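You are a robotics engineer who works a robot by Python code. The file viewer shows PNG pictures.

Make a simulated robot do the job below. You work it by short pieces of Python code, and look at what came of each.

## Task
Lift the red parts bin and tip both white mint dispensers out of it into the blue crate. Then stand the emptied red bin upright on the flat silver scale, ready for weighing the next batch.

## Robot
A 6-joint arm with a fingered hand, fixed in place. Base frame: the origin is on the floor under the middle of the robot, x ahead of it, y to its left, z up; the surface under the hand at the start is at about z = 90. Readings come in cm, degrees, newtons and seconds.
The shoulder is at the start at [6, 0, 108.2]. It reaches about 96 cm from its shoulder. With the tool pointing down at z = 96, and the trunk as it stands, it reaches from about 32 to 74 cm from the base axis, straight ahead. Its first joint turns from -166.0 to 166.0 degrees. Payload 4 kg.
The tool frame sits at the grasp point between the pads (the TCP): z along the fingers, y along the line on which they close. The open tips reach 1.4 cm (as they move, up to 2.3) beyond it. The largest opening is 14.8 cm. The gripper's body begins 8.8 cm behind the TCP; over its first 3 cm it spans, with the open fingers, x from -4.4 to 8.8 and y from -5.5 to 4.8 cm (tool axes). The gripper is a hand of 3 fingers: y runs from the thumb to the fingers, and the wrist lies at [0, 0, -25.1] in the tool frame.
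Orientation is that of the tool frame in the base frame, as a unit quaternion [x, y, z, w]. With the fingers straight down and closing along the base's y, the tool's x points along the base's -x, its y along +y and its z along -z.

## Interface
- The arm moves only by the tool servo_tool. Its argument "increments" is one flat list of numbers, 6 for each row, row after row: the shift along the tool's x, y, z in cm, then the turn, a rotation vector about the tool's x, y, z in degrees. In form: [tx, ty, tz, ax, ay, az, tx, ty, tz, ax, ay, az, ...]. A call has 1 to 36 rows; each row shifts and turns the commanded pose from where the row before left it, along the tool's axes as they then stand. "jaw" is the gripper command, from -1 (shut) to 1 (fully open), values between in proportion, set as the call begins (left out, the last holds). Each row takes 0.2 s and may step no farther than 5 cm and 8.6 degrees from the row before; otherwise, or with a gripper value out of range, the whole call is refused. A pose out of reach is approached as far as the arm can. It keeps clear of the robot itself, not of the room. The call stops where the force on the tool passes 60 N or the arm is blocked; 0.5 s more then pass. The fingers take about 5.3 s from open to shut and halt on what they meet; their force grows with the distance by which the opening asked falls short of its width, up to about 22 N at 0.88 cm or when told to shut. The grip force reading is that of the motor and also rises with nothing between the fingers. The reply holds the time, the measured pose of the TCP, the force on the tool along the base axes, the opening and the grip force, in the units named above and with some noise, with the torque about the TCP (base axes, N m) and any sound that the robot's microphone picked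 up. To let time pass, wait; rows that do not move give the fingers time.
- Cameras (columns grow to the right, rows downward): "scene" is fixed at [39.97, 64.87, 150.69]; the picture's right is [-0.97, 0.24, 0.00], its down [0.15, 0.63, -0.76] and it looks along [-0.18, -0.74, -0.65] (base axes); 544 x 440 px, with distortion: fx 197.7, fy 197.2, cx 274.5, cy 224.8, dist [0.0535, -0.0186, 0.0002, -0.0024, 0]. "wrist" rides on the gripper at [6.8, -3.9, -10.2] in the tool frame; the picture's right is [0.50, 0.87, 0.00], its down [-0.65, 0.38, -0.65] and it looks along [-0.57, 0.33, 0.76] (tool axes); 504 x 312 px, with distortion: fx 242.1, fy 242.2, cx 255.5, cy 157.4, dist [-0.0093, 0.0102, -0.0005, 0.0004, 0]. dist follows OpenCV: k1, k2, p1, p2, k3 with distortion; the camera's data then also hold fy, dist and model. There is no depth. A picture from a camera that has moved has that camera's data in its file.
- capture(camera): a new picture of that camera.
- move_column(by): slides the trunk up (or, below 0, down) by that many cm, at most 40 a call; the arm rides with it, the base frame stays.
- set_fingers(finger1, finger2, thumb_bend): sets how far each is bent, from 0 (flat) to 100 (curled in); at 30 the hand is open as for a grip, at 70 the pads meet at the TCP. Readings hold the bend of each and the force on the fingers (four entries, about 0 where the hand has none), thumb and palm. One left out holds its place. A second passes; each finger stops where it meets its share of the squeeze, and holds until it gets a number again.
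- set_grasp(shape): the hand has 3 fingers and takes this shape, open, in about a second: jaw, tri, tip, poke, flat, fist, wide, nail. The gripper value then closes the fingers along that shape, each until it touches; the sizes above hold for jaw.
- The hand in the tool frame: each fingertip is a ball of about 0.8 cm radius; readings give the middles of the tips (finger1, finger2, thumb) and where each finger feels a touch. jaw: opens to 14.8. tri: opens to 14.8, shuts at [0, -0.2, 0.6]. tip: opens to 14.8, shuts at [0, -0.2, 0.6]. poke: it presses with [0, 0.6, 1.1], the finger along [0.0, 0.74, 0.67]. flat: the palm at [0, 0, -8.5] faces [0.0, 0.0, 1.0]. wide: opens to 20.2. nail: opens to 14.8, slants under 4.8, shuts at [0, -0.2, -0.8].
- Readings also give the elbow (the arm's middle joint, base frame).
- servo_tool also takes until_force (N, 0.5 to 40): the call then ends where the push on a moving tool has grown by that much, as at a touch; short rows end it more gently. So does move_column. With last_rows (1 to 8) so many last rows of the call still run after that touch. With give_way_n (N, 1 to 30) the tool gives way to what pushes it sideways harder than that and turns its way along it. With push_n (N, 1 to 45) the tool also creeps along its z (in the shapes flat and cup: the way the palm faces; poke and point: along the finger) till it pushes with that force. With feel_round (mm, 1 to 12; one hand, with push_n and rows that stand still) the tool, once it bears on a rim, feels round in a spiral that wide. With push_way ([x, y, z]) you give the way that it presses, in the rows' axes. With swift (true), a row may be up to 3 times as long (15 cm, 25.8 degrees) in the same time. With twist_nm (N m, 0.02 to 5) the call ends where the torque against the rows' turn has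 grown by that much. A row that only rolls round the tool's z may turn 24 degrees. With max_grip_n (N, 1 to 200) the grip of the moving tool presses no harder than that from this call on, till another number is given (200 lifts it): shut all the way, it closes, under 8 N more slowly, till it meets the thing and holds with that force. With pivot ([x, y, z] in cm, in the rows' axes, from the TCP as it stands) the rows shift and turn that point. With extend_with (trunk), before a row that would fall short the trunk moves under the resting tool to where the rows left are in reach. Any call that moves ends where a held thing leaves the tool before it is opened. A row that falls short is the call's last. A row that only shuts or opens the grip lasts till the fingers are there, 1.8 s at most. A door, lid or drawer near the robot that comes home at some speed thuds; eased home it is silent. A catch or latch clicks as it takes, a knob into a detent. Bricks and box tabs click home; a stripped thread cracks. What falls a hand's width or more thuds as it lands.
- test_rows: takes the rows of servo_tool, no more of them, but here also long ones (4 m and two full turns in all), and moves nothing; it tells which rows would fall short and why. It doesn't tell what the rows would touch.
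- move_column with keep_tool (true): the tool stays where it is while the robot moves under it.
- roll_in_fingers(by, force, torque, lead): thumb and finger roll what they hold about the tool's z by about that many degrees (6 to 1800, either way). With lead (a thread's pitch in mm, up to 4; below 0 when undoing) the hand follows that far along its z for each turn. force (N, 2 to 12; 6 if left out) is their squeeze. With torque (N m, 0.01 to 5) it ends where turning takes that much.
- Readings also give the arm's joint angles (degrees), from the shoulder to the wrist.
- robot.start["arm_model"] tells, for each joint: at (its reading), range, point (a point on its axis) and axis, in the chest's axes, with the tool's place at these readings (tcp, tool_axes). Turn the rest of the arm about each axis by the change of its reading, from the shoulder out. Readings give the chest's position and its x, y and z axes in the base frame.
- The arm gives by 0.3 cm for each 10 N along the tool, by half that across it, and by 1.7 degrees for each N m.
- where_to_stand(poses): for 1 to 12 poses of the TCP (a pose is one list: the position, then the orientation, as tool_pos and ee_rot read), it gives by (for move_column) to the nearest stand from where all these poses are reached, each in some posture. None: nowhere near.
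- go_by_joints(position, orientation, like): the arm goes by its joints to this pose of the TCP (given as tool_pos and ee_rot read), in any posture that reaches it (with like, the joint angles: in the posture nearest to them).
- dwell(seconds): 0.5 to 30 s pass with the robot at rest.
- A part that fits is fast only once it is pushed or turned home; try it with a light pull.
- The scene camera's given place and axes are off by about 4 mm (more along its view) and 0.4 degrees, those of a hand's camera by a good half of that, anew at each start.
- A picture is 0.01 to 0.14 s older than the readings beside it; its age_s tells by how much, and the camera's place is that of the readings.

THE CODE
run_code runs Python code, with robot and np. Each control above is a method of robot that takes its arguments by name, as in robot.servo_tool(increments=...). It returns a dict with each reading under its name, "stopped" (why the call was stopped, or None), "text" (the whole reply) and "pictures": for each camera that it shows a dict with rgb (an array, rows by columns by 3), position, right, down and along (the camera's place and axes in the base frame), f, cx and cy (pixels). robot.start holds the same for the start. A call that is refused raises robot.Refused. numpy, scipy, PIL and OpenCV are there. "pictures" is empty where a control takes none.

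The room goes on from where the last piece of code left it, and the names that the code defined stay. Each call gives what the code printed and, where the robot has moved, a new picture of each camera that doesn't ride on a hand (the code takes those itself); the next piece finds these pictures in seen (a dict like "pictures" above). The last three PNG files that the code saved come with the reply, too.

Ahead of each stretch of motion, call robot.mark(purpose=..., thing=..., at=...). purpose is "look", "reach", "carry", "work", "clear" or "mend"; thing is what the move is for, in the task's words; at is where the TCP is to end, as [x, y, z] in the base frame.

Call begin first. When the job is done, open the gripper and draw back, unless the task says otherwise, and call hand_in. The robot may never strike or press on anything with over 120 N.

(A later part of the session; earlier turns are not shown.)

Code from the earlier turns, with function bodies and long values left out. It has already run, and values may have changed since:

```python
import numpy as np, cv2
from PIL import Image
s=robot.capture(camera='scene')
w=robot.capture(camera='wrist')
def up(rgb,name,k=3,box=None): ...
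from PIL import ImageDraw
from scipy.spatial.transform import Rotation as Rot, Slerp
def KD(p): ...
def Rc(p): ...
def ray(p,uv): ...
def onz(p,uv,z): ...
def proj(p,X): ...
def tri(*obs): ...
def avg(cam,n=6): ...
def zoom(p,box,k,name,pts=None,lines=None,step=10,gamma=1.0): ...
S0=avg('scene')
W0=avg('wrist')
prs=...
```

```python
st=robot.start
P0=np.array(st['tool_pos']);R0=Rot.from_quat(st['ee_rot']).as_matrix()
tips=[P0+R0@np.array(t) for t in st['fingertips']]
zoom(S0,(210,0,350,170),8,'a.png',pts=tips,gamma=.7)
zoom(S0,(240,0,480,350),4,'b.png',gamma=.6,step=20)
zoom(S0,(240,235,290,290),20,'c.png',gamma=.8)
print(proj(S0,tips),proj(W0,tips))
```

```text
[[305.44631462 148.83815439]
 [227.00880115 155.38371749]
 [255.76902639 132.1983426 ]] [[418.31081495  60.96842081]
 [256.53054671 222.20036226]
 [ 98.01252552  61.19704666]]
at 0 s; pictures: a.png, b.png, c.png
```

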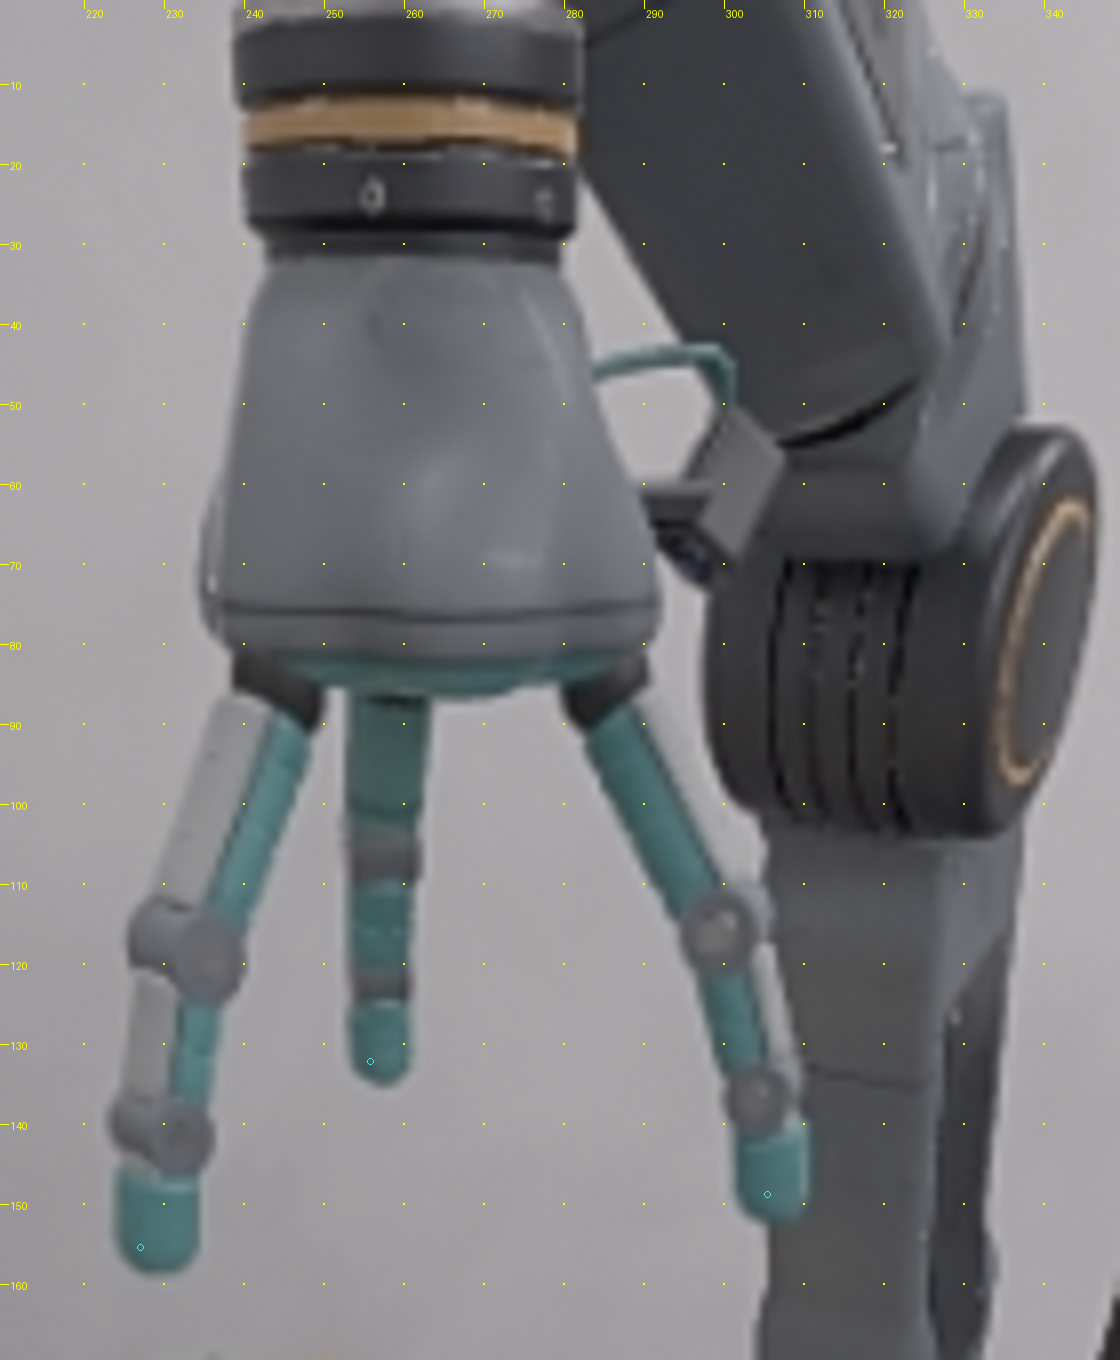

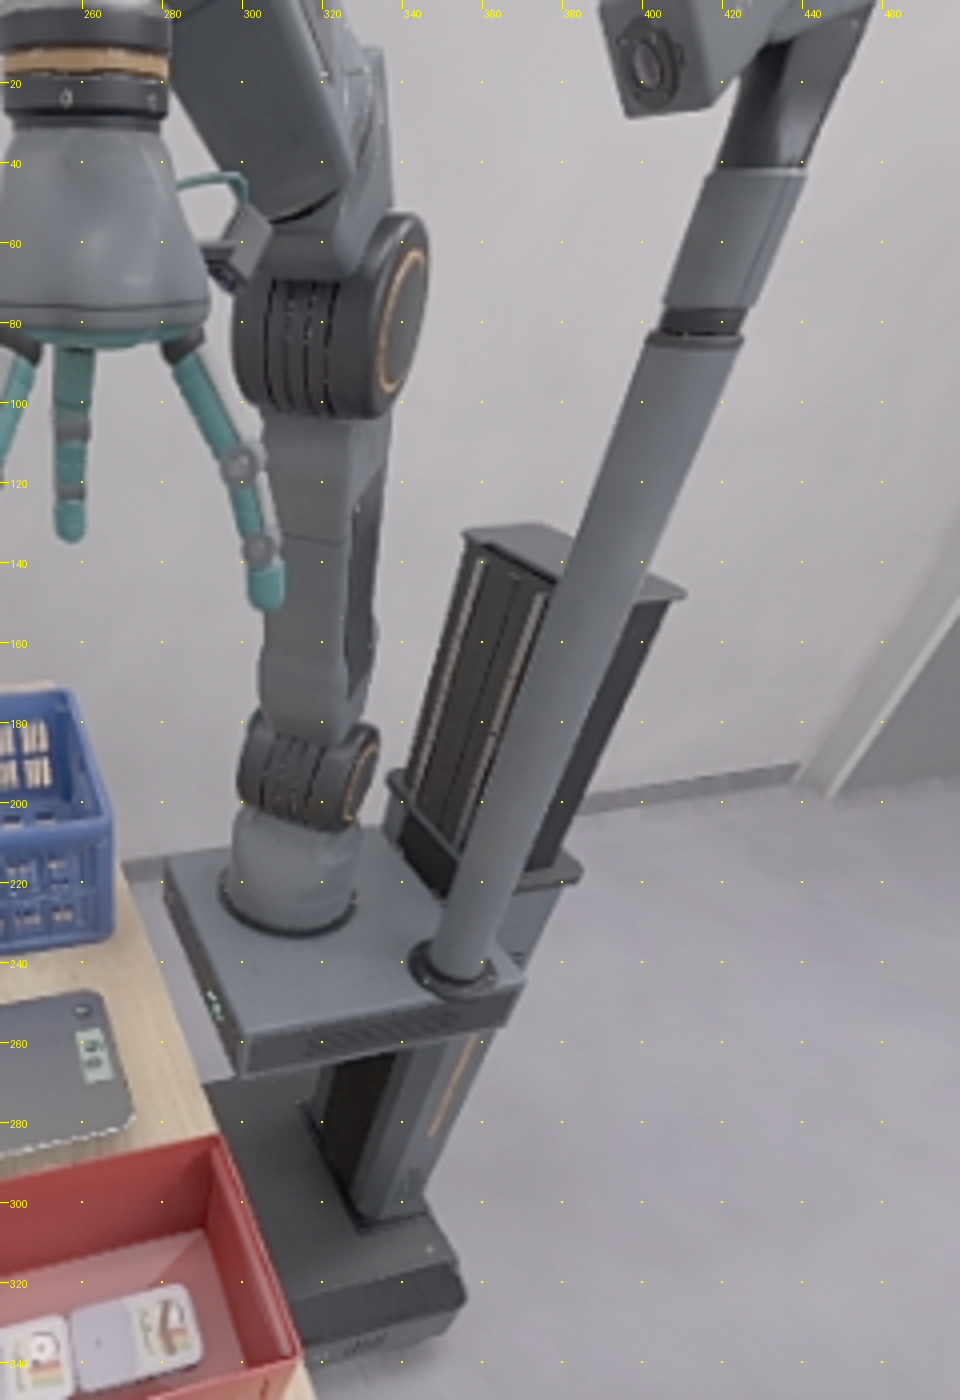

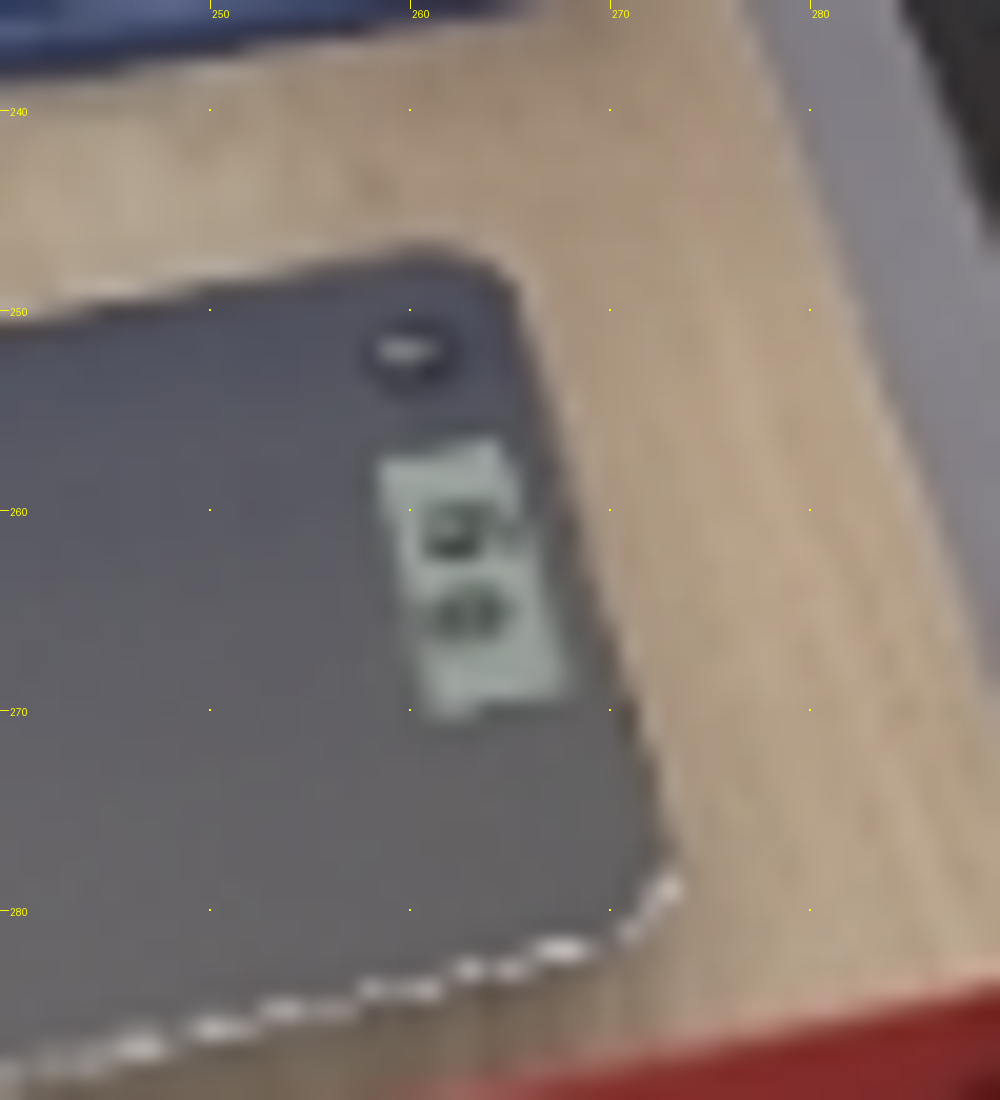

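```python
def onplane(p,uv,X0,n):
    o,d=ray(p,uv); return o+d*((X0-o)@n)/(d@n)
for name,e,pts in [('f1',np.array([.866,.5,0]),[(284,83),(300.5,115),(305.3,136.5),(306,148)]),('f2',np.array([-.866,.5,0]),[(245,84),(232.5,118),(229.5,140.5),(229,154)])]:
    eb=R0@e; n=np.cross(eb,R0[:,2])
    for uv in pts:
        X=onplane(S0,(uv[0]-1.3,uv[1]+1),P0,n)-P0; print(name,round(X@eb,2),round(X@R0[:,2],2))
am=st['arm_model']; AT=np.array(am['at']); PT=np.array(am['point']); AX=np.array(am['axis']); RG=np.array(am['range']); J=[0,1,3,4,5,6]
CH=np.array(st['chest position'])
def fk(q,dz=0,pts=False):
    R=np.eye(3);t=np.zeros(3);P=[];A=[]
    for i in J:
        P.append(R@PT[i]+t);a=AX[i]/np.linalg.norm(AX[i]);A.append(R@a)
        Ri=Rot.from_rotvec(a*np.radians(q[i]-AT[i])).as_matrix()
        t=t+R@(PT[i]-Ri@PT[i]);R=R@Ri
    o=CH+[0,0,dz]
    p=R@np.array(am['tcp'])+t+o; Rt=R@np.array(am['tool_axes']).T
    return (p,Rt,np.array(P)+o,np.array(A)) if pts else (p,Rt)
def ik(p,R,q0,dz=0,it=60,lim=True):
    q=np.array(q0,float)
    for k in range(it):
        pp,RR,P,A=fk(q,dz,True)
        e=np.r_[(p-pp)/30,Rot.from_matrix(R@RR.T).as_rotvec()]
        if np.linalg.norm(e)<1e-4: break
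        Jm=np.stack([np.r_[np.cross(a,pp-x)/30,a] for a,x in zip(A,P)],1)
        dq=Jm.T@np.linalg.solve(Jm@Jm.T+1e-3*np.eye(6),e); dq*=min(1,.4/np.abs(dq).max())
        q[J]+=np.degrees(dq)
        if lim:q=np.clip(q,RG[:,0],RG[:,1])
    return q,np.linalg.norm(e)
print(fk(st['joint angles'],0,True))
```

```text
f1 3.62 -8.84
f1 6.6 -4.6
f1 7.75 -1.28
f1 8.08 0.71
f2 3.45 -8.82
f2 6.47 -4.68
f2 7.64 -1.53
f2 8.14 0.57
(array([ 32.70330465,  25.68911169, 138.4881432 ]), array([[-9.99997655e-01,  2.47476140e-03, -7.82338492e-05],
       [ 2.47455877e-03,  9.99999769e-01,  2.45345326e-03],
       [ 8.04647105e-05,  2.45325391e-03, -1.00000211e+00]]), array([[ 6.09000000e+00, -1.00000000e-02,  9.16400000e+01],
       [ 6.10000172e+00, -2.00052364e-02,  1.08240000e+02],
       [ 1.38991934e+01,  7.48131633e+00,  1.46121886e+02],
       [ 1.90847723e+01,  1.24814631e+01,  1.53978113e+02],
       [ 3.27052646e+01,  2.56278202e+01,  1.63548196e+02],
       [ 3.27047147e+01,  2.56425943e+01,  1.56548183e+02]]), array([[ 0.00000000e+00,  7.99999744e-04, -9.99999680e-01],
       [-6.94628174e-01,  7.19368709e-01,  6.00295136e-04],
       [-6.94628174e-01,  7.19368709e-01,  6.00295136e-04],
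       [ 6.42118330e-01,  6.19651391e-01,  4.51349315e-01],
       [ 3.74675421e-01,  7.81864536e-01, -4.98303298e-01],
       [-7.82334487e-05,  2.45344070e-03, -9.99996987e-01]]))
at 0 s; pictures: none, as the robot has not moved
```

```python
np.set_printoptions(suppress=True,precision=2,linewidth=160)
def RV(ax,deg): return Rot.from_rotvec(np.array(ax,float)/np.linalg.norm(ax)*np.radians(deg)).as_matrix()
X_,Y_,Z_=np.eye(3)
Rdown=np.diag([-1.,1,-1])
AL=35
Rg=RV(Y_,-AL)@Rdown@RV(X_,2.8)
print(Rg, 'wall normal in tool',Rg.T@Y_)
Pg=np.array([38.0,34.6,99.1])
B0=np.array([38.35,42.8,90.4])  # bin bottom centre
L,Wd,H,HF=22.7,14.4,12.6,6.5
def binpts():
    return np.array([[sx*L/2,sy*Wd/2,z] for sx in(-1,1) for sy in(-1,1) for z in(0,H)])
gB=Pg-B0; LIP=np.array([L/2,0,HF])
def tool_from_lip(lip,psi,th):
    Rb=RV(Z_,psi)@RV(Y_,th); o=np.array(lip)-Rb@LIP
    return o+Rb@gB,Rb@Rg,o,Rb
q=np.array(st['joint angles'])
sl=Slerp([0,1],Rot.from_matrix([R0,Rg]))
for s_ in np.linspace(0,1,6):
    q,e=ik(P0+(Pg-P0)*s_,sl(s_).as_matrix(),q); print(q,round(e,3))
qg=q.copy()
for psi in (90,105,120):
  q=qg.copy(); print('psi',psi)
  keys=np.array([[49.7,42.8,96.9,0,0],[49.7,42.8,106,0,0],[52,30,118,psi*.3,5],[50,10,118,psi*.65,25],[47,-10,116,psi,50],[47,-15,108,psi,85],[47,-17,103,psi,115],[47,-17,112,psi,140]])
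  for a,b in zip(keys[:-1],keys[1:]):
    for s_ in np.linspace(0,1,7)[1:]:
        k=a+(b-a)*s_; p,R,o,Rb=tool_from_lip(k[:3],k[3],k[4]); q,e=ik(p,R,q)
    print(k,q,round(e,3),'tcp',p,'wrist',p-25.1*R[:,2])
```

```text
[[-0.82  0.03  0.57]
 [ 0.    1.   -0.05]
 [-0.57 -0.04 -0.82]] wall normal in tool [ 0.    1.   -0.05]
[ -44.47   10.43    0.     53.23  -68.33  157.56 -113.77] 0.0
[-48.77   4.55   0.    77.06 -43.99 115.44 -79.96] 0.0
[-52.97   3.4    0.    93.95 -38.69  89.75 -60.76] 0.0
[-56.96   6.06   0.   106.9  -40.67  68.82 -41.34] 0.0
[-60.64  12.63   0.   116.27 -51.09  52.53 -17.13] 0.0
[-63.92  23.06   0.   121.63 -71.98  44.22  13.44] 0.0
psi 90
[ 49.7  42.8 106.    0.    0. ] [-63.93  14.23   0.   114.66 -61.38  55.48  -8.55] 0.0 tcp [ 38.   34.6 108.2] wrist [ 23.62  35.83 128.74]
[ 52.  30. 118.  27.   5.] [ -25.05   -6.16    0.    111.74  -16.3    51.73 -103.45] 0.0 tcp [ 45.51  17.49 121.21] wrist [ 33.78  12.89 142.92]
[ 50.   10.  118.   58.5  25. ] [   7.41   11.78    0.     78.27  -22.96  100.25 -172.  ] 0.263 tcp [ 51.94  -2.53 124.94] wrist [ 48.62  -5.6  149.63]
[ 47. -10. 116.  90.  50.] [  10.97   22.01    0.     61.34  -50.04  110.59 -172.  ] 0.979 tcp [ 55.2  -15.84 126.38] wrist [ 53.97  -9.35 150.59]
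[ 47. -15. 108.  90.  85.] [  -6.44   21.18    0.     89.56  -79.74   94.4  -172.  ] 0.282 tcp [ 55.2  -13.83 119.85] wrist [ 53.97   5.38 135.96]
[ 47. -17. 103.  90. 115.] [ -16.99   36.42    0.    101.32 -109.58  112.26 -166.93] 0.0 tcp [ 55.2  -10.06 112.67] wrist [ 53.97  14.63 117.03]
[ 47. -17. 112.  90. 140.] [ -20.17   43.12    0.    100.71 -144.46  146.91 -172.  ] 0.272 tcp [ 55.2   -6.62 117.84] wrist [ 53.97  17.59 111.35]
psi 105
[ 49.7  42.8 106.    0.    0. ] [-63.93  14.23   0.   114.66 -61.38  55.48  -8.55] 0.0 tcp [ 38.   34.6 108.2] wrist [ 23.62  35.83 128.74]
[ 52.   30.  118.   31.5   5. ] [ -21.69   -5.08    0.    110.67  -10.67   51.76 -114.29] 0.0 tcp [ 46.51  17.02 121.21] wrist [ 35.18  11.51 142.92]
[ 50.    10.   118.    68.25  25.  ] [   6.98   16.05    0.     72.22  -23.98  104.51 -172.  ] 0.454 tcp [ 54.03  -2.02 124.94] wrist [ 51.28  -5.61 149.63]
[ 47. -10. 116. 105.  50.] [   8.97   20.7     0.     63.43  -45.82  105.33 -172.  ] 1.151 tcp [ 56.43 -13.51 126.38] wrist [ 53.57  -7.56 150.59]
[ 47. -15. 108. 105.  85.] [  -8.74   13.69    0.    100.85  -77.64   79.51 -172.  ] 0.254 tcp [ 54.62 -11.75 119.85] wrist [ 48.46   6.49 135.96]
[ 47. -17. 103. 105. 115.] [ -21.26   28.45    0.    118.02 -112.75  100.65 -154.31] 0.0 tcp [ 53.12  -8.18 112.67] wrist [ 45.55  15.35 117.03]
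[ 47. -17. 112. 105. 140.] [ -25.21   35.74    0.    118.78 -140.93  135.73 -168.1 ] 0.0 tcp [ 52.23  -4.85 117.84] wrist [ 44.78  18.22 111.35]
psi 120
[ 49.7  42.8 106.    0.    0. ] [-63.93  14.23   0.   114.66 -61.38  55.48  -8.55] 0.0 tcp [ 38.   34.6 108.2] wrist [ 23.62  35.83 128.74]
[ 52.  30. 118.  36.   5.] [ -18.62   -3.67    0.    109.22   -5.65   52.66 -124.84] 0.0 tcp [ 47.55  16.63 121.21] wrist [ 36.68  10.25 142.92]
[ 50.  10. 118.  78.  25.] [   6.07   20.43    0.     65.61  -25.73  109.55 -172.  ] 0.642 tcp [ 56.01  -1.17 124.94] wrist [ 53.91  -5.17 149.63]
[ 47. -10. 116. 120.  50.] [   7.18   18.78    0.     66.41  -41.24  100.36 -172.  ] 1.333 tcp [ 57.02 -10.95 126.38] wrist [ 52.71  -5.95 150.59]
[ 47. -15. 108. 120.  85.] [  -9.52    5.99    0.    111.26  -76.2    64.54 -172.  ] 0.26 tcp [ 53.52  -9.89 119.85] wrist [ 42.85   6.13 135.96]
[ 47. -17. 103. 120. 115.] [ -24.02   20.69    0.    134.01 -121.18   92.24 -142.67] 0.0 tcp [ 50.63  -6.89 112.67] wrist [ 37.23  13.88 117.03]
[ 47. -17. 112. 120. 140.] [ -29.     29.31    0.    136.2  -144.78  130.26 -152.83] 0.0 tcp [ 48.91  -3.91 117.84] wrist [ 35.74  16.45 111.35]
at 0 s; pictures: none, as the robot has not moved
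```

```python
from scipy.interpolate import PchipInterpolator
CR=np.array([[67,-1.0],[26.9,0.8],[25.6,-29.5],[66.2,-31.4]]); CZ=106.3
def crate_dist(P):
    P=np.atleast_2d(P); best=np.full(len(P),1e9); c=CR.mean(0); C=c+(CR-c)*[0.96,0.95]
    for a,b in zip(C,np.roll(C,-1,0)):
        t=np.clip((P[:,:2]-a)@(b-a)/((b-a)@(b-a)),0,1); d=np.linalg.norm(P[:,:2]-a-t[:,None]*(b-a),axis=1)
        best=np.minimum(best,np.hypot(np.maximum(d-0.8,0),np.maximum(P[:,2]-CZ,0)))
    return best
def binedges():
    c=binpts();E=[]
    for i in range(8):
        for j in range(i):
            if (np.abs(c[i]-c[j])>1e-6).sum()==1:E.append((c[i],c[j]))
    return E
BP=np.concatenate([np.linspace(a,b,16) for a,b in binedges()])
def Rbin(phi,beta,th): return RV(Z_,phi)@RV(Y_,th)@RV(Z_,-beta)
def pose_k(k):
    Rb=Rbin(k[3],k[4],k[5]); o=np.array(k[:3])-Rb@LIP
    return o+Rb@gB,Rb@RgB,o,Rb
RgB=Rg.copy()
def check(ks,q,dz=0,every=2):
    for i,k in enumerate(ks):
        p,R,o,Rb=pose_k(k); q,e=ik(p,R,q,dz); Pj=fk(q,dz,True)[2]
        bp=o+BP@Rb.T
        hand=np.array([p-s*R[:,2] for s in np.linspace(9,25.1,9)]); fa=np.linspace(Pj[3],Pj[4],6)
        cam=p+R@[7.5,-4.3,-11.5]
        if i%every==0 or i==len(ks)-1: print(k.round(0),q[J].round(0),round(e,3),'tcp',p.round(0),'wr',hand[-1].round(0),'bin %.1f low %.1f hand %.1f fa %.1f cam %.1f'%(crate_dist(bp).min(),bp[:,2].min(),crate_dist(hand).min()-5,crate_dist(fa).min()-6,crate_dist(cam).min()-2.5))
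    return q
keys=np.array([[49.7,42.8,96.9,60,60,0],[50,42.3,105,60,60,0],[54,28,115,60,60,0],[58,8,118,60,60,0],[58,-12,118,62,58,8],[55,-16,117,80,48,45],[52,-18,114,105,28,80],[50,-19,108,122,8,105],[50,-19,107,126,0,122],[50,-19,113,126,0,140]])
sp=PchipInterpolator(np.arange(len(keys)),keys)
check(sp(np.linspace(0,len(keys)-1,4*(len(keys)-1)+1)),qg)
```

```text
[50. 43. 97. 60. 60.  0.] [-64.  23. 122. -72.  44.  13.] 0.0 tcp [38. 35. 99.] wr [ 24.  36. 120.] bin 34.8 low 90.4 hand 29.4 fa 31.2 cam 27.7
[ 50.  43. 101.  60.  60.   0.] [-64.  19. 119. -67.  48.   4.] 0.0 tcp [ 38.  34. 103.] wr [ 24.  36. 123.] bin 34.7 low 94.2 hand 29.5 fa 32.5 cam 27.6
[ 50.  42. 105.  60.  60.   0.] [-63.  15. 116. -62.  53.  -6.] 0.0 tcp [ 38.  34. 107.] wr [ 24.  35. 128.] bin 34.3 low 98.5 hand 29.9 fa 34.0 cam 27.8
[ 52.  37. 111.  60.  60.   0.] [-57.   6. 117. -58.  56. -20.] 0.0 tcp [ 40.  29. 113.] wr [ 25.  30. 133.] bin 29.1 low 104.0 hand 27.0 fa 33.6 cam 24.6
[ 54.  28. 115.  60.  60.   0.] [-44.  -5. 120. -51.  54. -38.] 0.0 tcp [ 42.  20. 117.] wr [ 28.  21. 138.] bin 20.3 low 108.5 hand 22.0 fa 31.4 cam 19.8
[ 56.  18. 117.  60.  60.   0.] [-25. -11. 122. -39.  47. -60.] 0.0 tcp [ 45.  10. 119.] wr [ 30.  11. 140.] bin 11.5 low 110.6 hand 17.8 fa 29.2 cam 16.7
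[ 58.   8. 118.  60.  60.   0.] [ -2. -13. 122. -18.  42. -93.] 0.0 tcp [ 46.  -0. 120.] wr [ 32.   1. 141.] bin 5.2 low 111.5 hand 16.3 fa 28.4 cam 16.9
[ 58.  -4. 118.  61.  59.   2.] [  21.   -9.  117.    1.   46. -132.] 0.0 tcp [ 47. -12. 121.] wr [ 33. -10. 142.] bin 5.1 low 111.3 hand 19.0 fa 29.5 cam 18.5
[ 58. -12. 118.  62.  58.   8.] [  32.   -3.  107.    1.   53. -149.] 0.0 tcp [ 47. -21. 122.] wr [ 34. -18. 143.] bin 5.7 low 110.7 hand 20.0 fa 31.5 cam 20.2
[ 57. -14. 118.  69.  54.  24.] [  29.    1.   97.  -16.   61. -156.] 0.0 tcp [ 48. -24. 125.] wr [ 37. -18. 147.] bin 9.0 low 109.4 hand 22.6 fa 35.6 cam 25.4
[ 55. -16. 117.  80.  48.  45.] [  21.    3.   91.  -35.   65. -165.] 0.0 tcp [ 50. -24. 128.] wr [ 41. -13. 149.] bin 10.3 low 108.6 hand 25.9 fa 37.5 cam 31.4
[ 53. -17. 116.  93.  39.  63.] [  13.    3.   93.  -48.   62. -172.] 0.042 tcp [ 53. -22. 130.] wr [ 42.  -8. 148.] bin 8.0 low 108.9 hand 27.3 fa 36.3 cam 34.7
[ 52. -18. 114. 105.  28.  80.] [   4.    1.  103.  -66.   57. -172.] 0.025 tcp [ 54. -18. 128.] wr [ 42.  -2. 144.] bin 4.9 low 109.5 hand 24.5 fa 31.5 cam 35.8
[ 51. -19. 111. 115.  17.  94.] [  -5.    1.  117.  -90.   57. -161.] 0.0 tcp [ 53. -14. 124.] wr [ 39.   3. 136.] bin 3.1 low 108.2 hand 18.0 fa 24.0 cam 29.1
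[ 50. -19. 108. 122.   8. 105.] [ -13.    5.  129. -113.   68. -149.] 0.0 tcp [ 53. -11. 120.] wr [ 37.   7. 128.] bin 2.5 low 105.5 hand 11.6 fa 16.7 cam 22.4
[ 50. -19. 107. 125.   3. 114.] [ -18.   12.  134. -125.   82. -145.] 0.0 tcp [ 52.  -9. 117.] wr [ 37.  10. 122.] bin 3.3 low 104.5 hand 7.8 fa 12.6 cam 18.4
[ 50. -19. 107. 126.   0. 122.] [ -22.   19.  137. -134.   96. -142.] 0.0 tcp [ 52.  -8. 116.] wr [ 36.  12. 117.] bin 4.0 low 103.8 hand 4.9 fa 9.7 cam 15.5
[ 50. -19. 109. 126.   0. 131.] [ -24.   24.  139. -143.  111. -143.] 0.0 tcp [ 51.  -7. 116.] wr [ 36.  13. 114.] bin 5.8 low 104.8 hand 4.0 fa 8.4 cam 14.6
[ 50. -19. 113. 126.   0. 140.] [ -24.   26.  140. -152.  126. -149.] 0.0 tcp [ 51.  -6. 119.] wr [ 35.  13. 112.] bin 8.3 low 108.3 hand 5.0 fa 8.0 cam 15.7
at 0 s; pictures: none, as the robot has not moved
```

```python
last=st
def cur(): return np.array(last['tool_pos'],float),Rot.from_quat(last['ee_rot']).as_matrix()
def rows_for(poses,start=None):
    p,R=start or cur(); out=[]
    for p2,R2 in poses:
        out.append(np.r_[R.T@(p2-p),np.degrees(Rot.from_matrix(R.T@R2).as_rotvec())]); p,R=p2,R2
    return np.array(out)
def show(r):
    for k in ('stopped','t','tool_pos','ee_rot','wrist_force','wrist_torque','width','grip_force','bend','finger forces','fingertips','joint angles'): print(k,r.get(k))
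def run(poses,still=0,**kw):
    global last
    rows=rows_for(poses); print('rows',len(rows),'max',np.linalg.norm(rows[:,:3],axis=1).max().round(2),np.linalg.norm(rows[:,3:],axis=1).max().round(2))
    rows=np.vstack([rows,np.zeros((still,6))])
    last=robot.servo_tool(increments=[float(x) for x in rows.ravel()],**kw); print(last['text']); return last
def ease(n): 
    t=np.linspace(0,1,n+1)[1:]; return t*t*(3-2*t)
def line(p2,R2,n,via=None,e=True):
    p,R=cur(); sl=Slerp([0,1],Rot.from_matrix([R,R2])); via=(p+p2)/2 if via is None else np.array(via,float)
    return [((1-s)**2*p+2*s*(1-s)*via+s*s*p2,sl(s).as_matrix()) for s in (ease(n) if e else np.linspace(0,1,n+1)[1:])]
Ppre=Pg+[-3,1.4,11]
path=line(Ppre,Rg,16,via=[33,34,123])
print(robot.test_rows(increments=[float(x) for x in rows_for(path).ravel()])['text'])
robot.mark(purpose='reach',thing='red parts bin',at=Ppre.tolist())
run(path,jaw=-0.03)
W1=avg('wrist',4);S1=avg('scene',4)
E=[(B0+a,B0+b) for a,b in binedges()]
zoom(W1,(0,0,504,312),3,'a.png',lines=E,step=20,gamma=.8)
zoom(S1,(190,170,370,400),6,'b.png',lines=E,gamma=.8)
```

```text
every row is in reach
fingertips at the last pose, as now bent (base frame): [[29.6, 39.9, 105.5], [41.3, 39.9, 113.7], [35.1, 27.6, 110.1]]
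rows 16 max 2.84 3.27
t: 4.3
tool_pos: [35.02, 35.82, 110.18]
ee_rot: [0.008, 0.954, -0.022, 0.298]
wrist_force: [-0.6, -0.4, -0.7]
wrist_torque: [0.0, -0.01, 0.0]
width: 7.1
grip_force: 0.0
shape: jaw
bend: [51.0, 51.0, 51.0]
finger forces: [0.0, 0.1, 0.1, 0.0, 0.1, 0.1]
fingertips: [[3.81, 2.1, 0.58], [-3.81, 2.22, 0.69], [0.02, -4.38, 0.56]]
joint angles: [-68.2, 12.4, 0.0, 112.7, -60.0, 61.4, -10.8]
elbow: [10.71, 11.45, 145.68]
joints allow a turn about the tool's z of: [180.0, -160.0]
trunk travel left (down, up): [-51.3, 7.7]
chest position: [0.08, 0.09, 108.19]
chest axes: [[1.0, 0.0, 0.0002], [0.0, 1.0, -0.001], [-0.0002, 0.001, 1.0]]
at 4 s; pictures: scene, a.png, b.png
```

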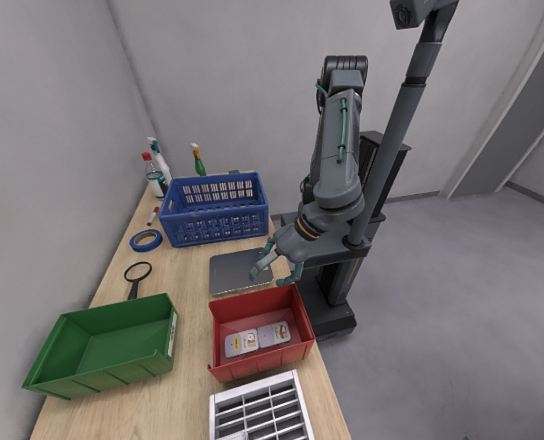

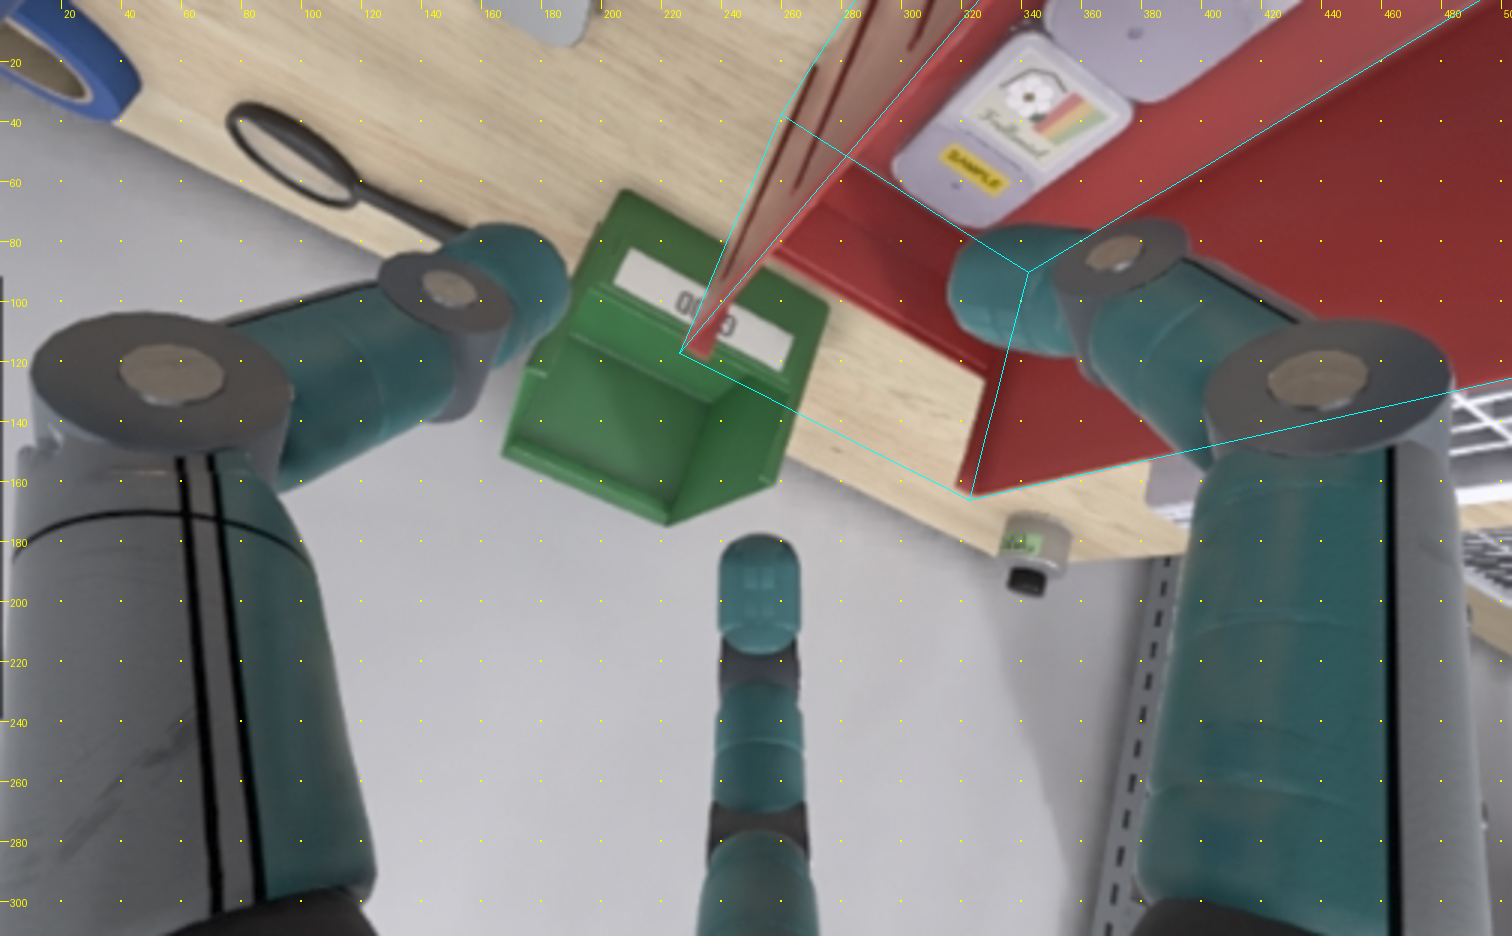

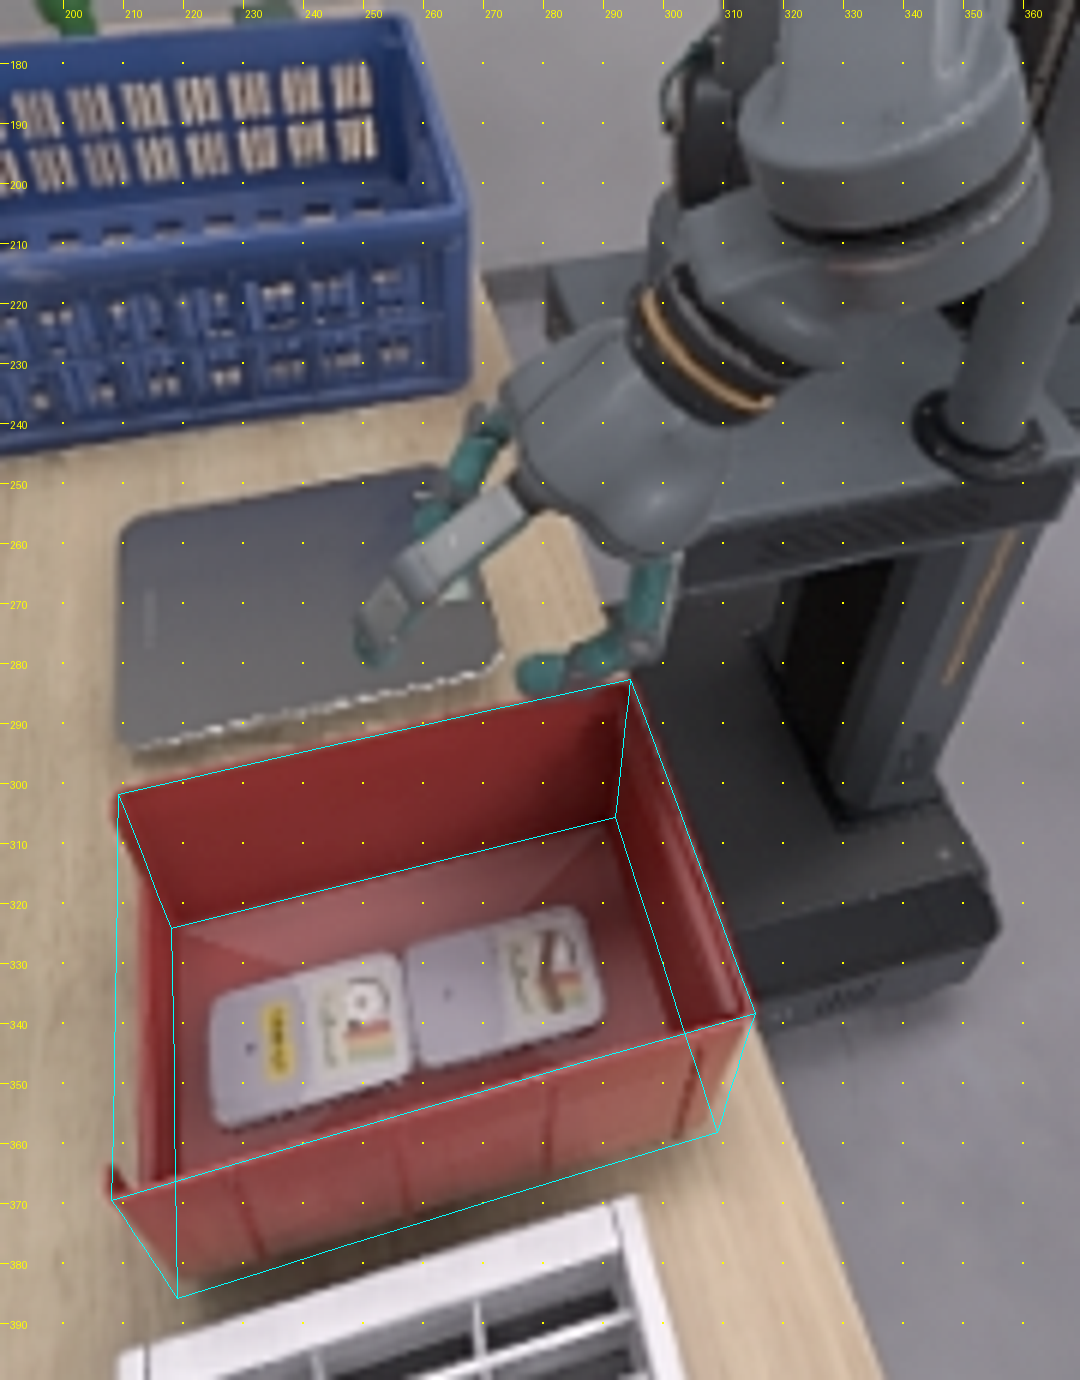

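```python
zoom(W1,(215,0,345,130),10,'a.png',gamma=.8)
for uv in [(323,0),(333,0),(228,115),(235,118)]: print(uv,onz(W1,uv,103))
print(tri((W1,(318.3,61.3)),(W0,(287.2,95))),tri((W1,(378,10.6)),(W0,(309.4,64.6))),tri((W1,(318.3,61.3)),(S0,(231.2,344))))
```

```text
(323, 0) [ 31.84  35.51 103.  ]
(333, 0) [ 31.54  35.9  103.  ]
(228, 115) [ 48.93  35.59 103.  ]
(235, 118) [ 48.79  36.44 103.  ]
(array([46.13, 43.05, 91.9 ]), [0.04, 0.04]) (array([37.25, 43.15, 91.86]), [0.03, 0.03]) (array([45.96, 42.74, 92.35]), [0.27, 0.27])
at 4 s; pictures: a.png
```

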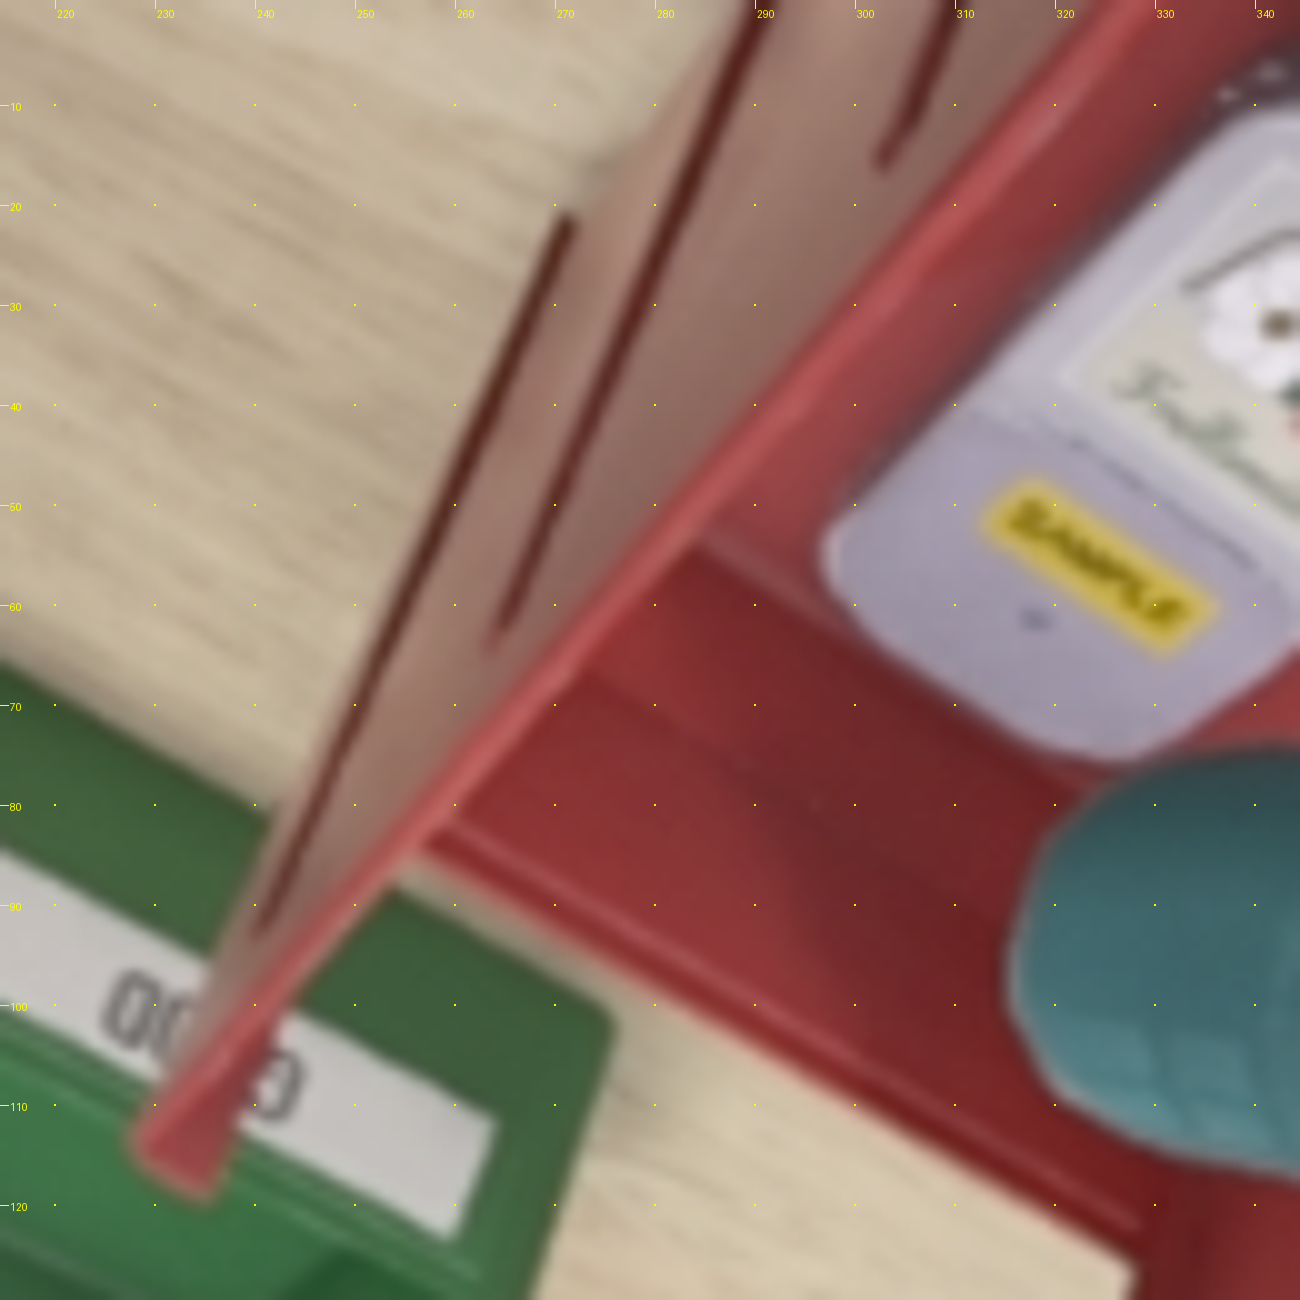

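```python
print(tri((W1,(227.5,114)),(W0,(255,115.5))),tri((W1,(323,166)),(W0,(307.5,142))))
Rg=RV(Y_,-AL)@Rdown@RV(X_,1.8); Pg=np.array([38.2,34.7,98.9])
robot.mark(purpose='reach',thing='red parts bin',at=Pg.tolist())
run(line(Pg,Rg,10,via=[37.8,36.0,101.5]))
W2=avg('wrist',4);S2=avg('scene',4)
zoom(W2,(0,0,504,312),3,'a.png',step=20,gamma=.8)
zoom(S2,(190,230,340,400),8,'b.png',gamma=.7)
```

```text
(array([ 49.84,  35.67, 102.5 ]), [0.06, 0.06]) (array([ 49.67,  49.97, 102.96]), [0.02, 0.02])
rows 10 max 1.98 0.14
t: 6.7
tool_pos: [38.29, 34.73, 99.08]
ee_rot: [0.005, 0.952, -0.016, 0.306]
wrist_force: [-0.1, 1.4, 1.1]
wrist_torque: [0.04, 0.01, -0.02]
width: 7.13
grip_force: 0.1
shape: jaw
bend: [51.0, 50.0, 51.0]
finger forces: [0.9, 0.5, 0.1, 0.0, 0.0, 0.1]
fingertips: [[3.82, 2.18, 0.54], [-3.81, 2.22, 0.69], [0.02, -4.38, 0.56]]
touch: [[3.78, 1.52, 0.6], [-3.81, 1.47, 0.65], -]
joint angles: [-63.3, 22.8, 0.0, 122.2, -73.7, 42.9, 15.3]
elbow: [14.18, 16.71, 142.96]
joints allow a turn about the tool's z of: [150.0, -180.0]
trunk travel left (down, up): [-51.3, 7.7]
chest position: [0.09, 0.11, 108.19]
chest axes: [[1.0, 0.0, 0.0001], [0.0, 1.0, -0.0012], [-0.0001, 0.0012, 1.0]]
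at 7 s; pictures: scene, a.png, b.png
```

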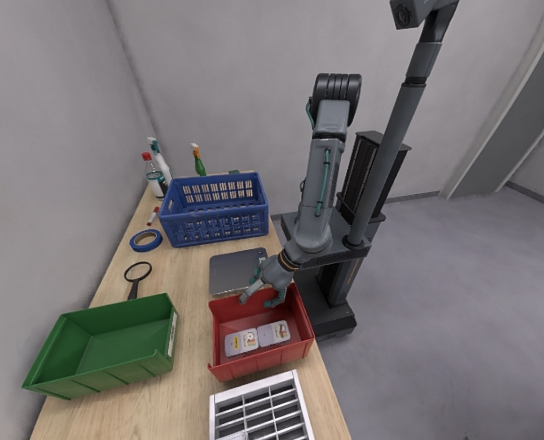

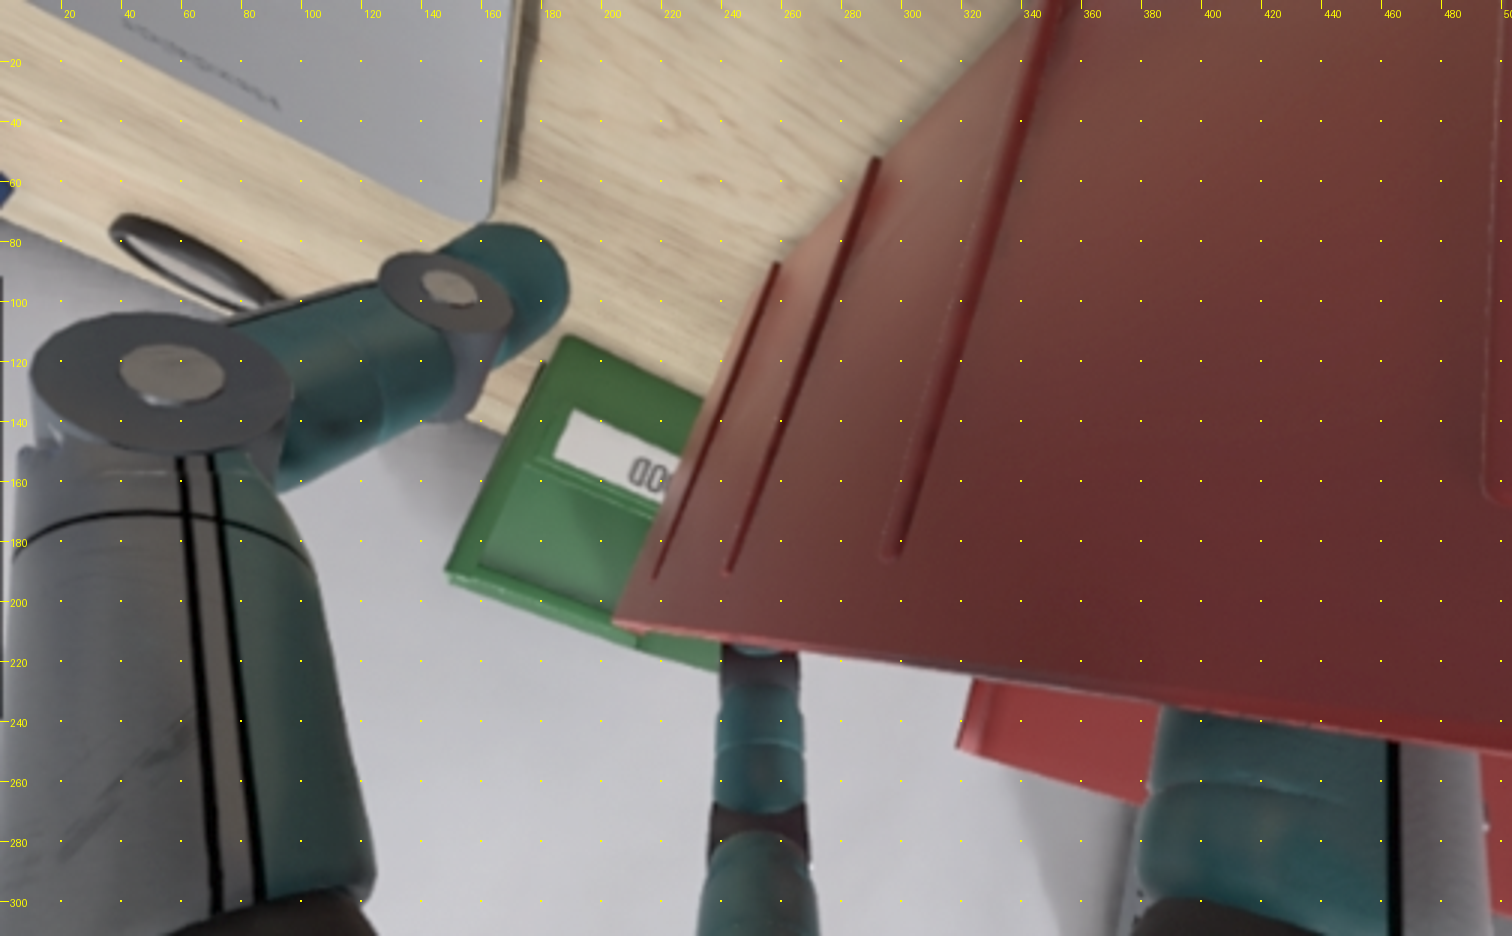

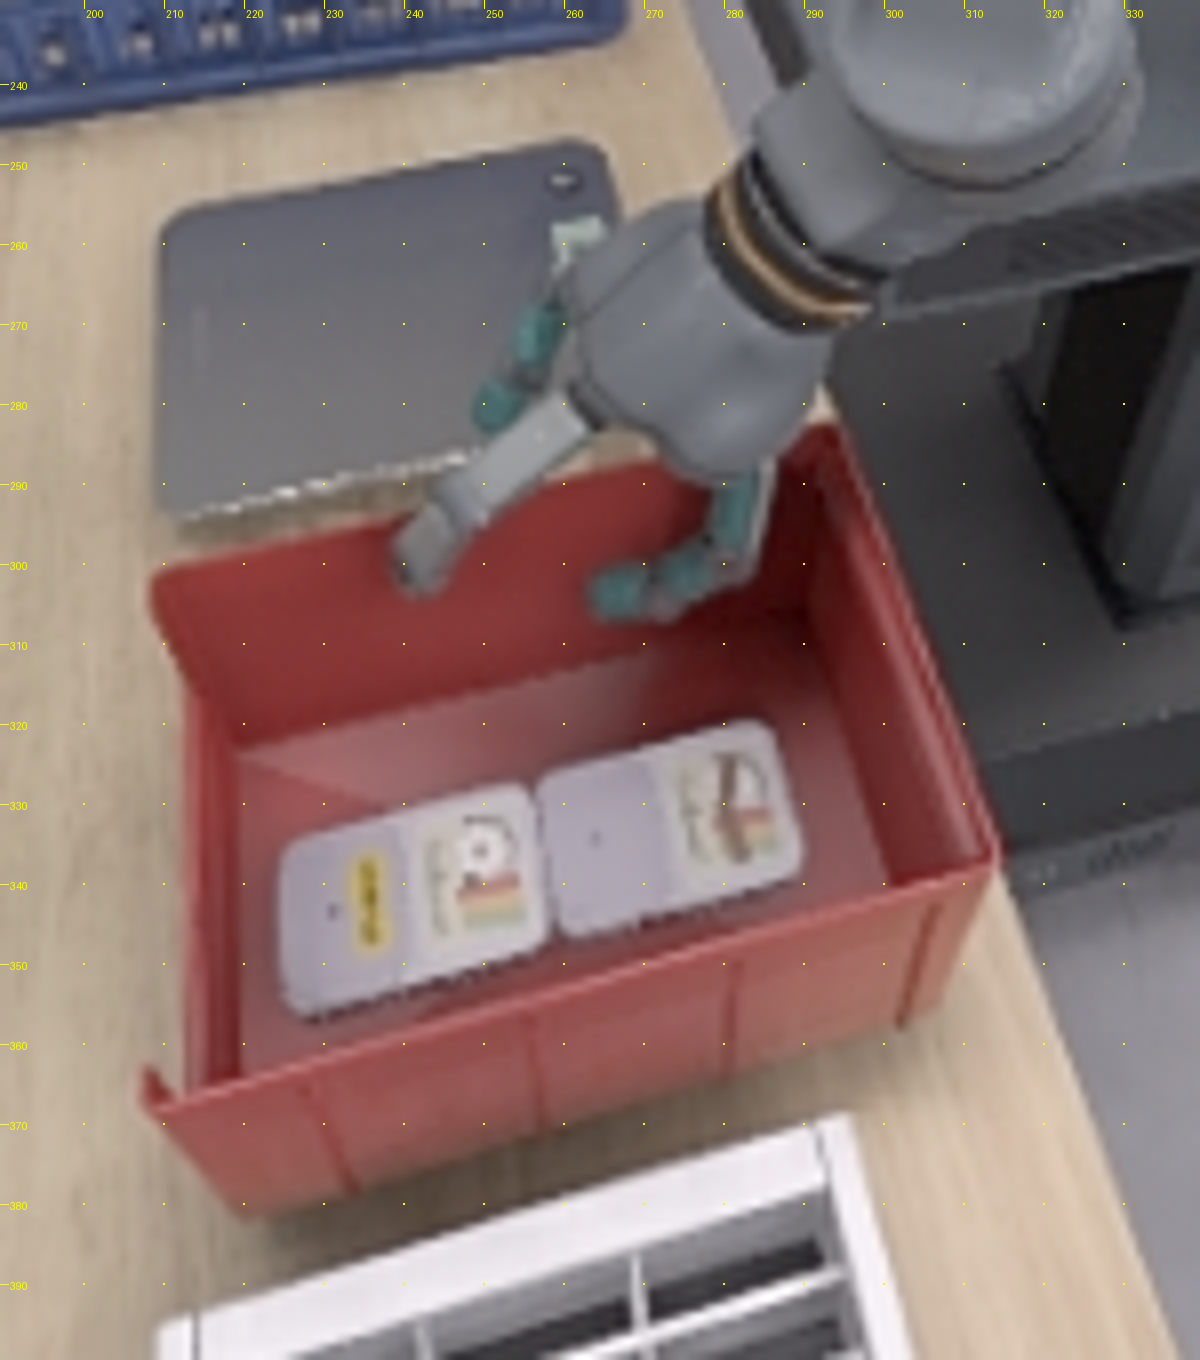

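```python
last=robot.set_fingers(thumb_bend=100); print(last['text'])
W3=avg('wrist',3);S3=avg('scene',3)
zoom(W3,(0,0,504,312),3,'a.png',step=20,gamma=.8)
zoom(S3,(190,230,340,400),8,'b.png',gamma=.7)
```

```text
t: 8.0
tool_pos: [38.4, 34.65, 98.99]
ee_rot: [0.005, 0.952, -0.015, 0.306]
wrist_force: [-0.3, -0.5, -0.5]
mean force: [-0.2, 0.97, 0.45]
wrist_torque: [0.01, 0.02, -0.11]
width: 3.01
grip_force: 11.3
shape: fingers
bend: [49.0, 49.0, 82.0]
finger forces: [6.4, 4.3, 0.0, 0.0, 11.2, 0.0]
fingertips: [[3.8, 2.64, 0.65], [-3.82, 2.53, 0.58], [-0.07, 0.96, -1.24]]
touch: [[3.76, 1.95, 0.54], [-3.78, 1.97, 0.59], [-0.18, 1.56, -0.91]]
joint angles: [-63.3, 22.8, 0.0, 122.3, -73.8, 42.8, 15.5]
elbow: [14.18, 16.71, 142.96]
trunk travel left (down, up): [-51.3, 7.7]
chest position: [0.1, 0.1, 108.19]
chest axes: [[1.0, -0.0001, 0.0], [0.0001, 1.0, -0.0011], [0.0, 0.0011, 1.0]]
at 8 s; pictures: scene, a.png, b.png
```

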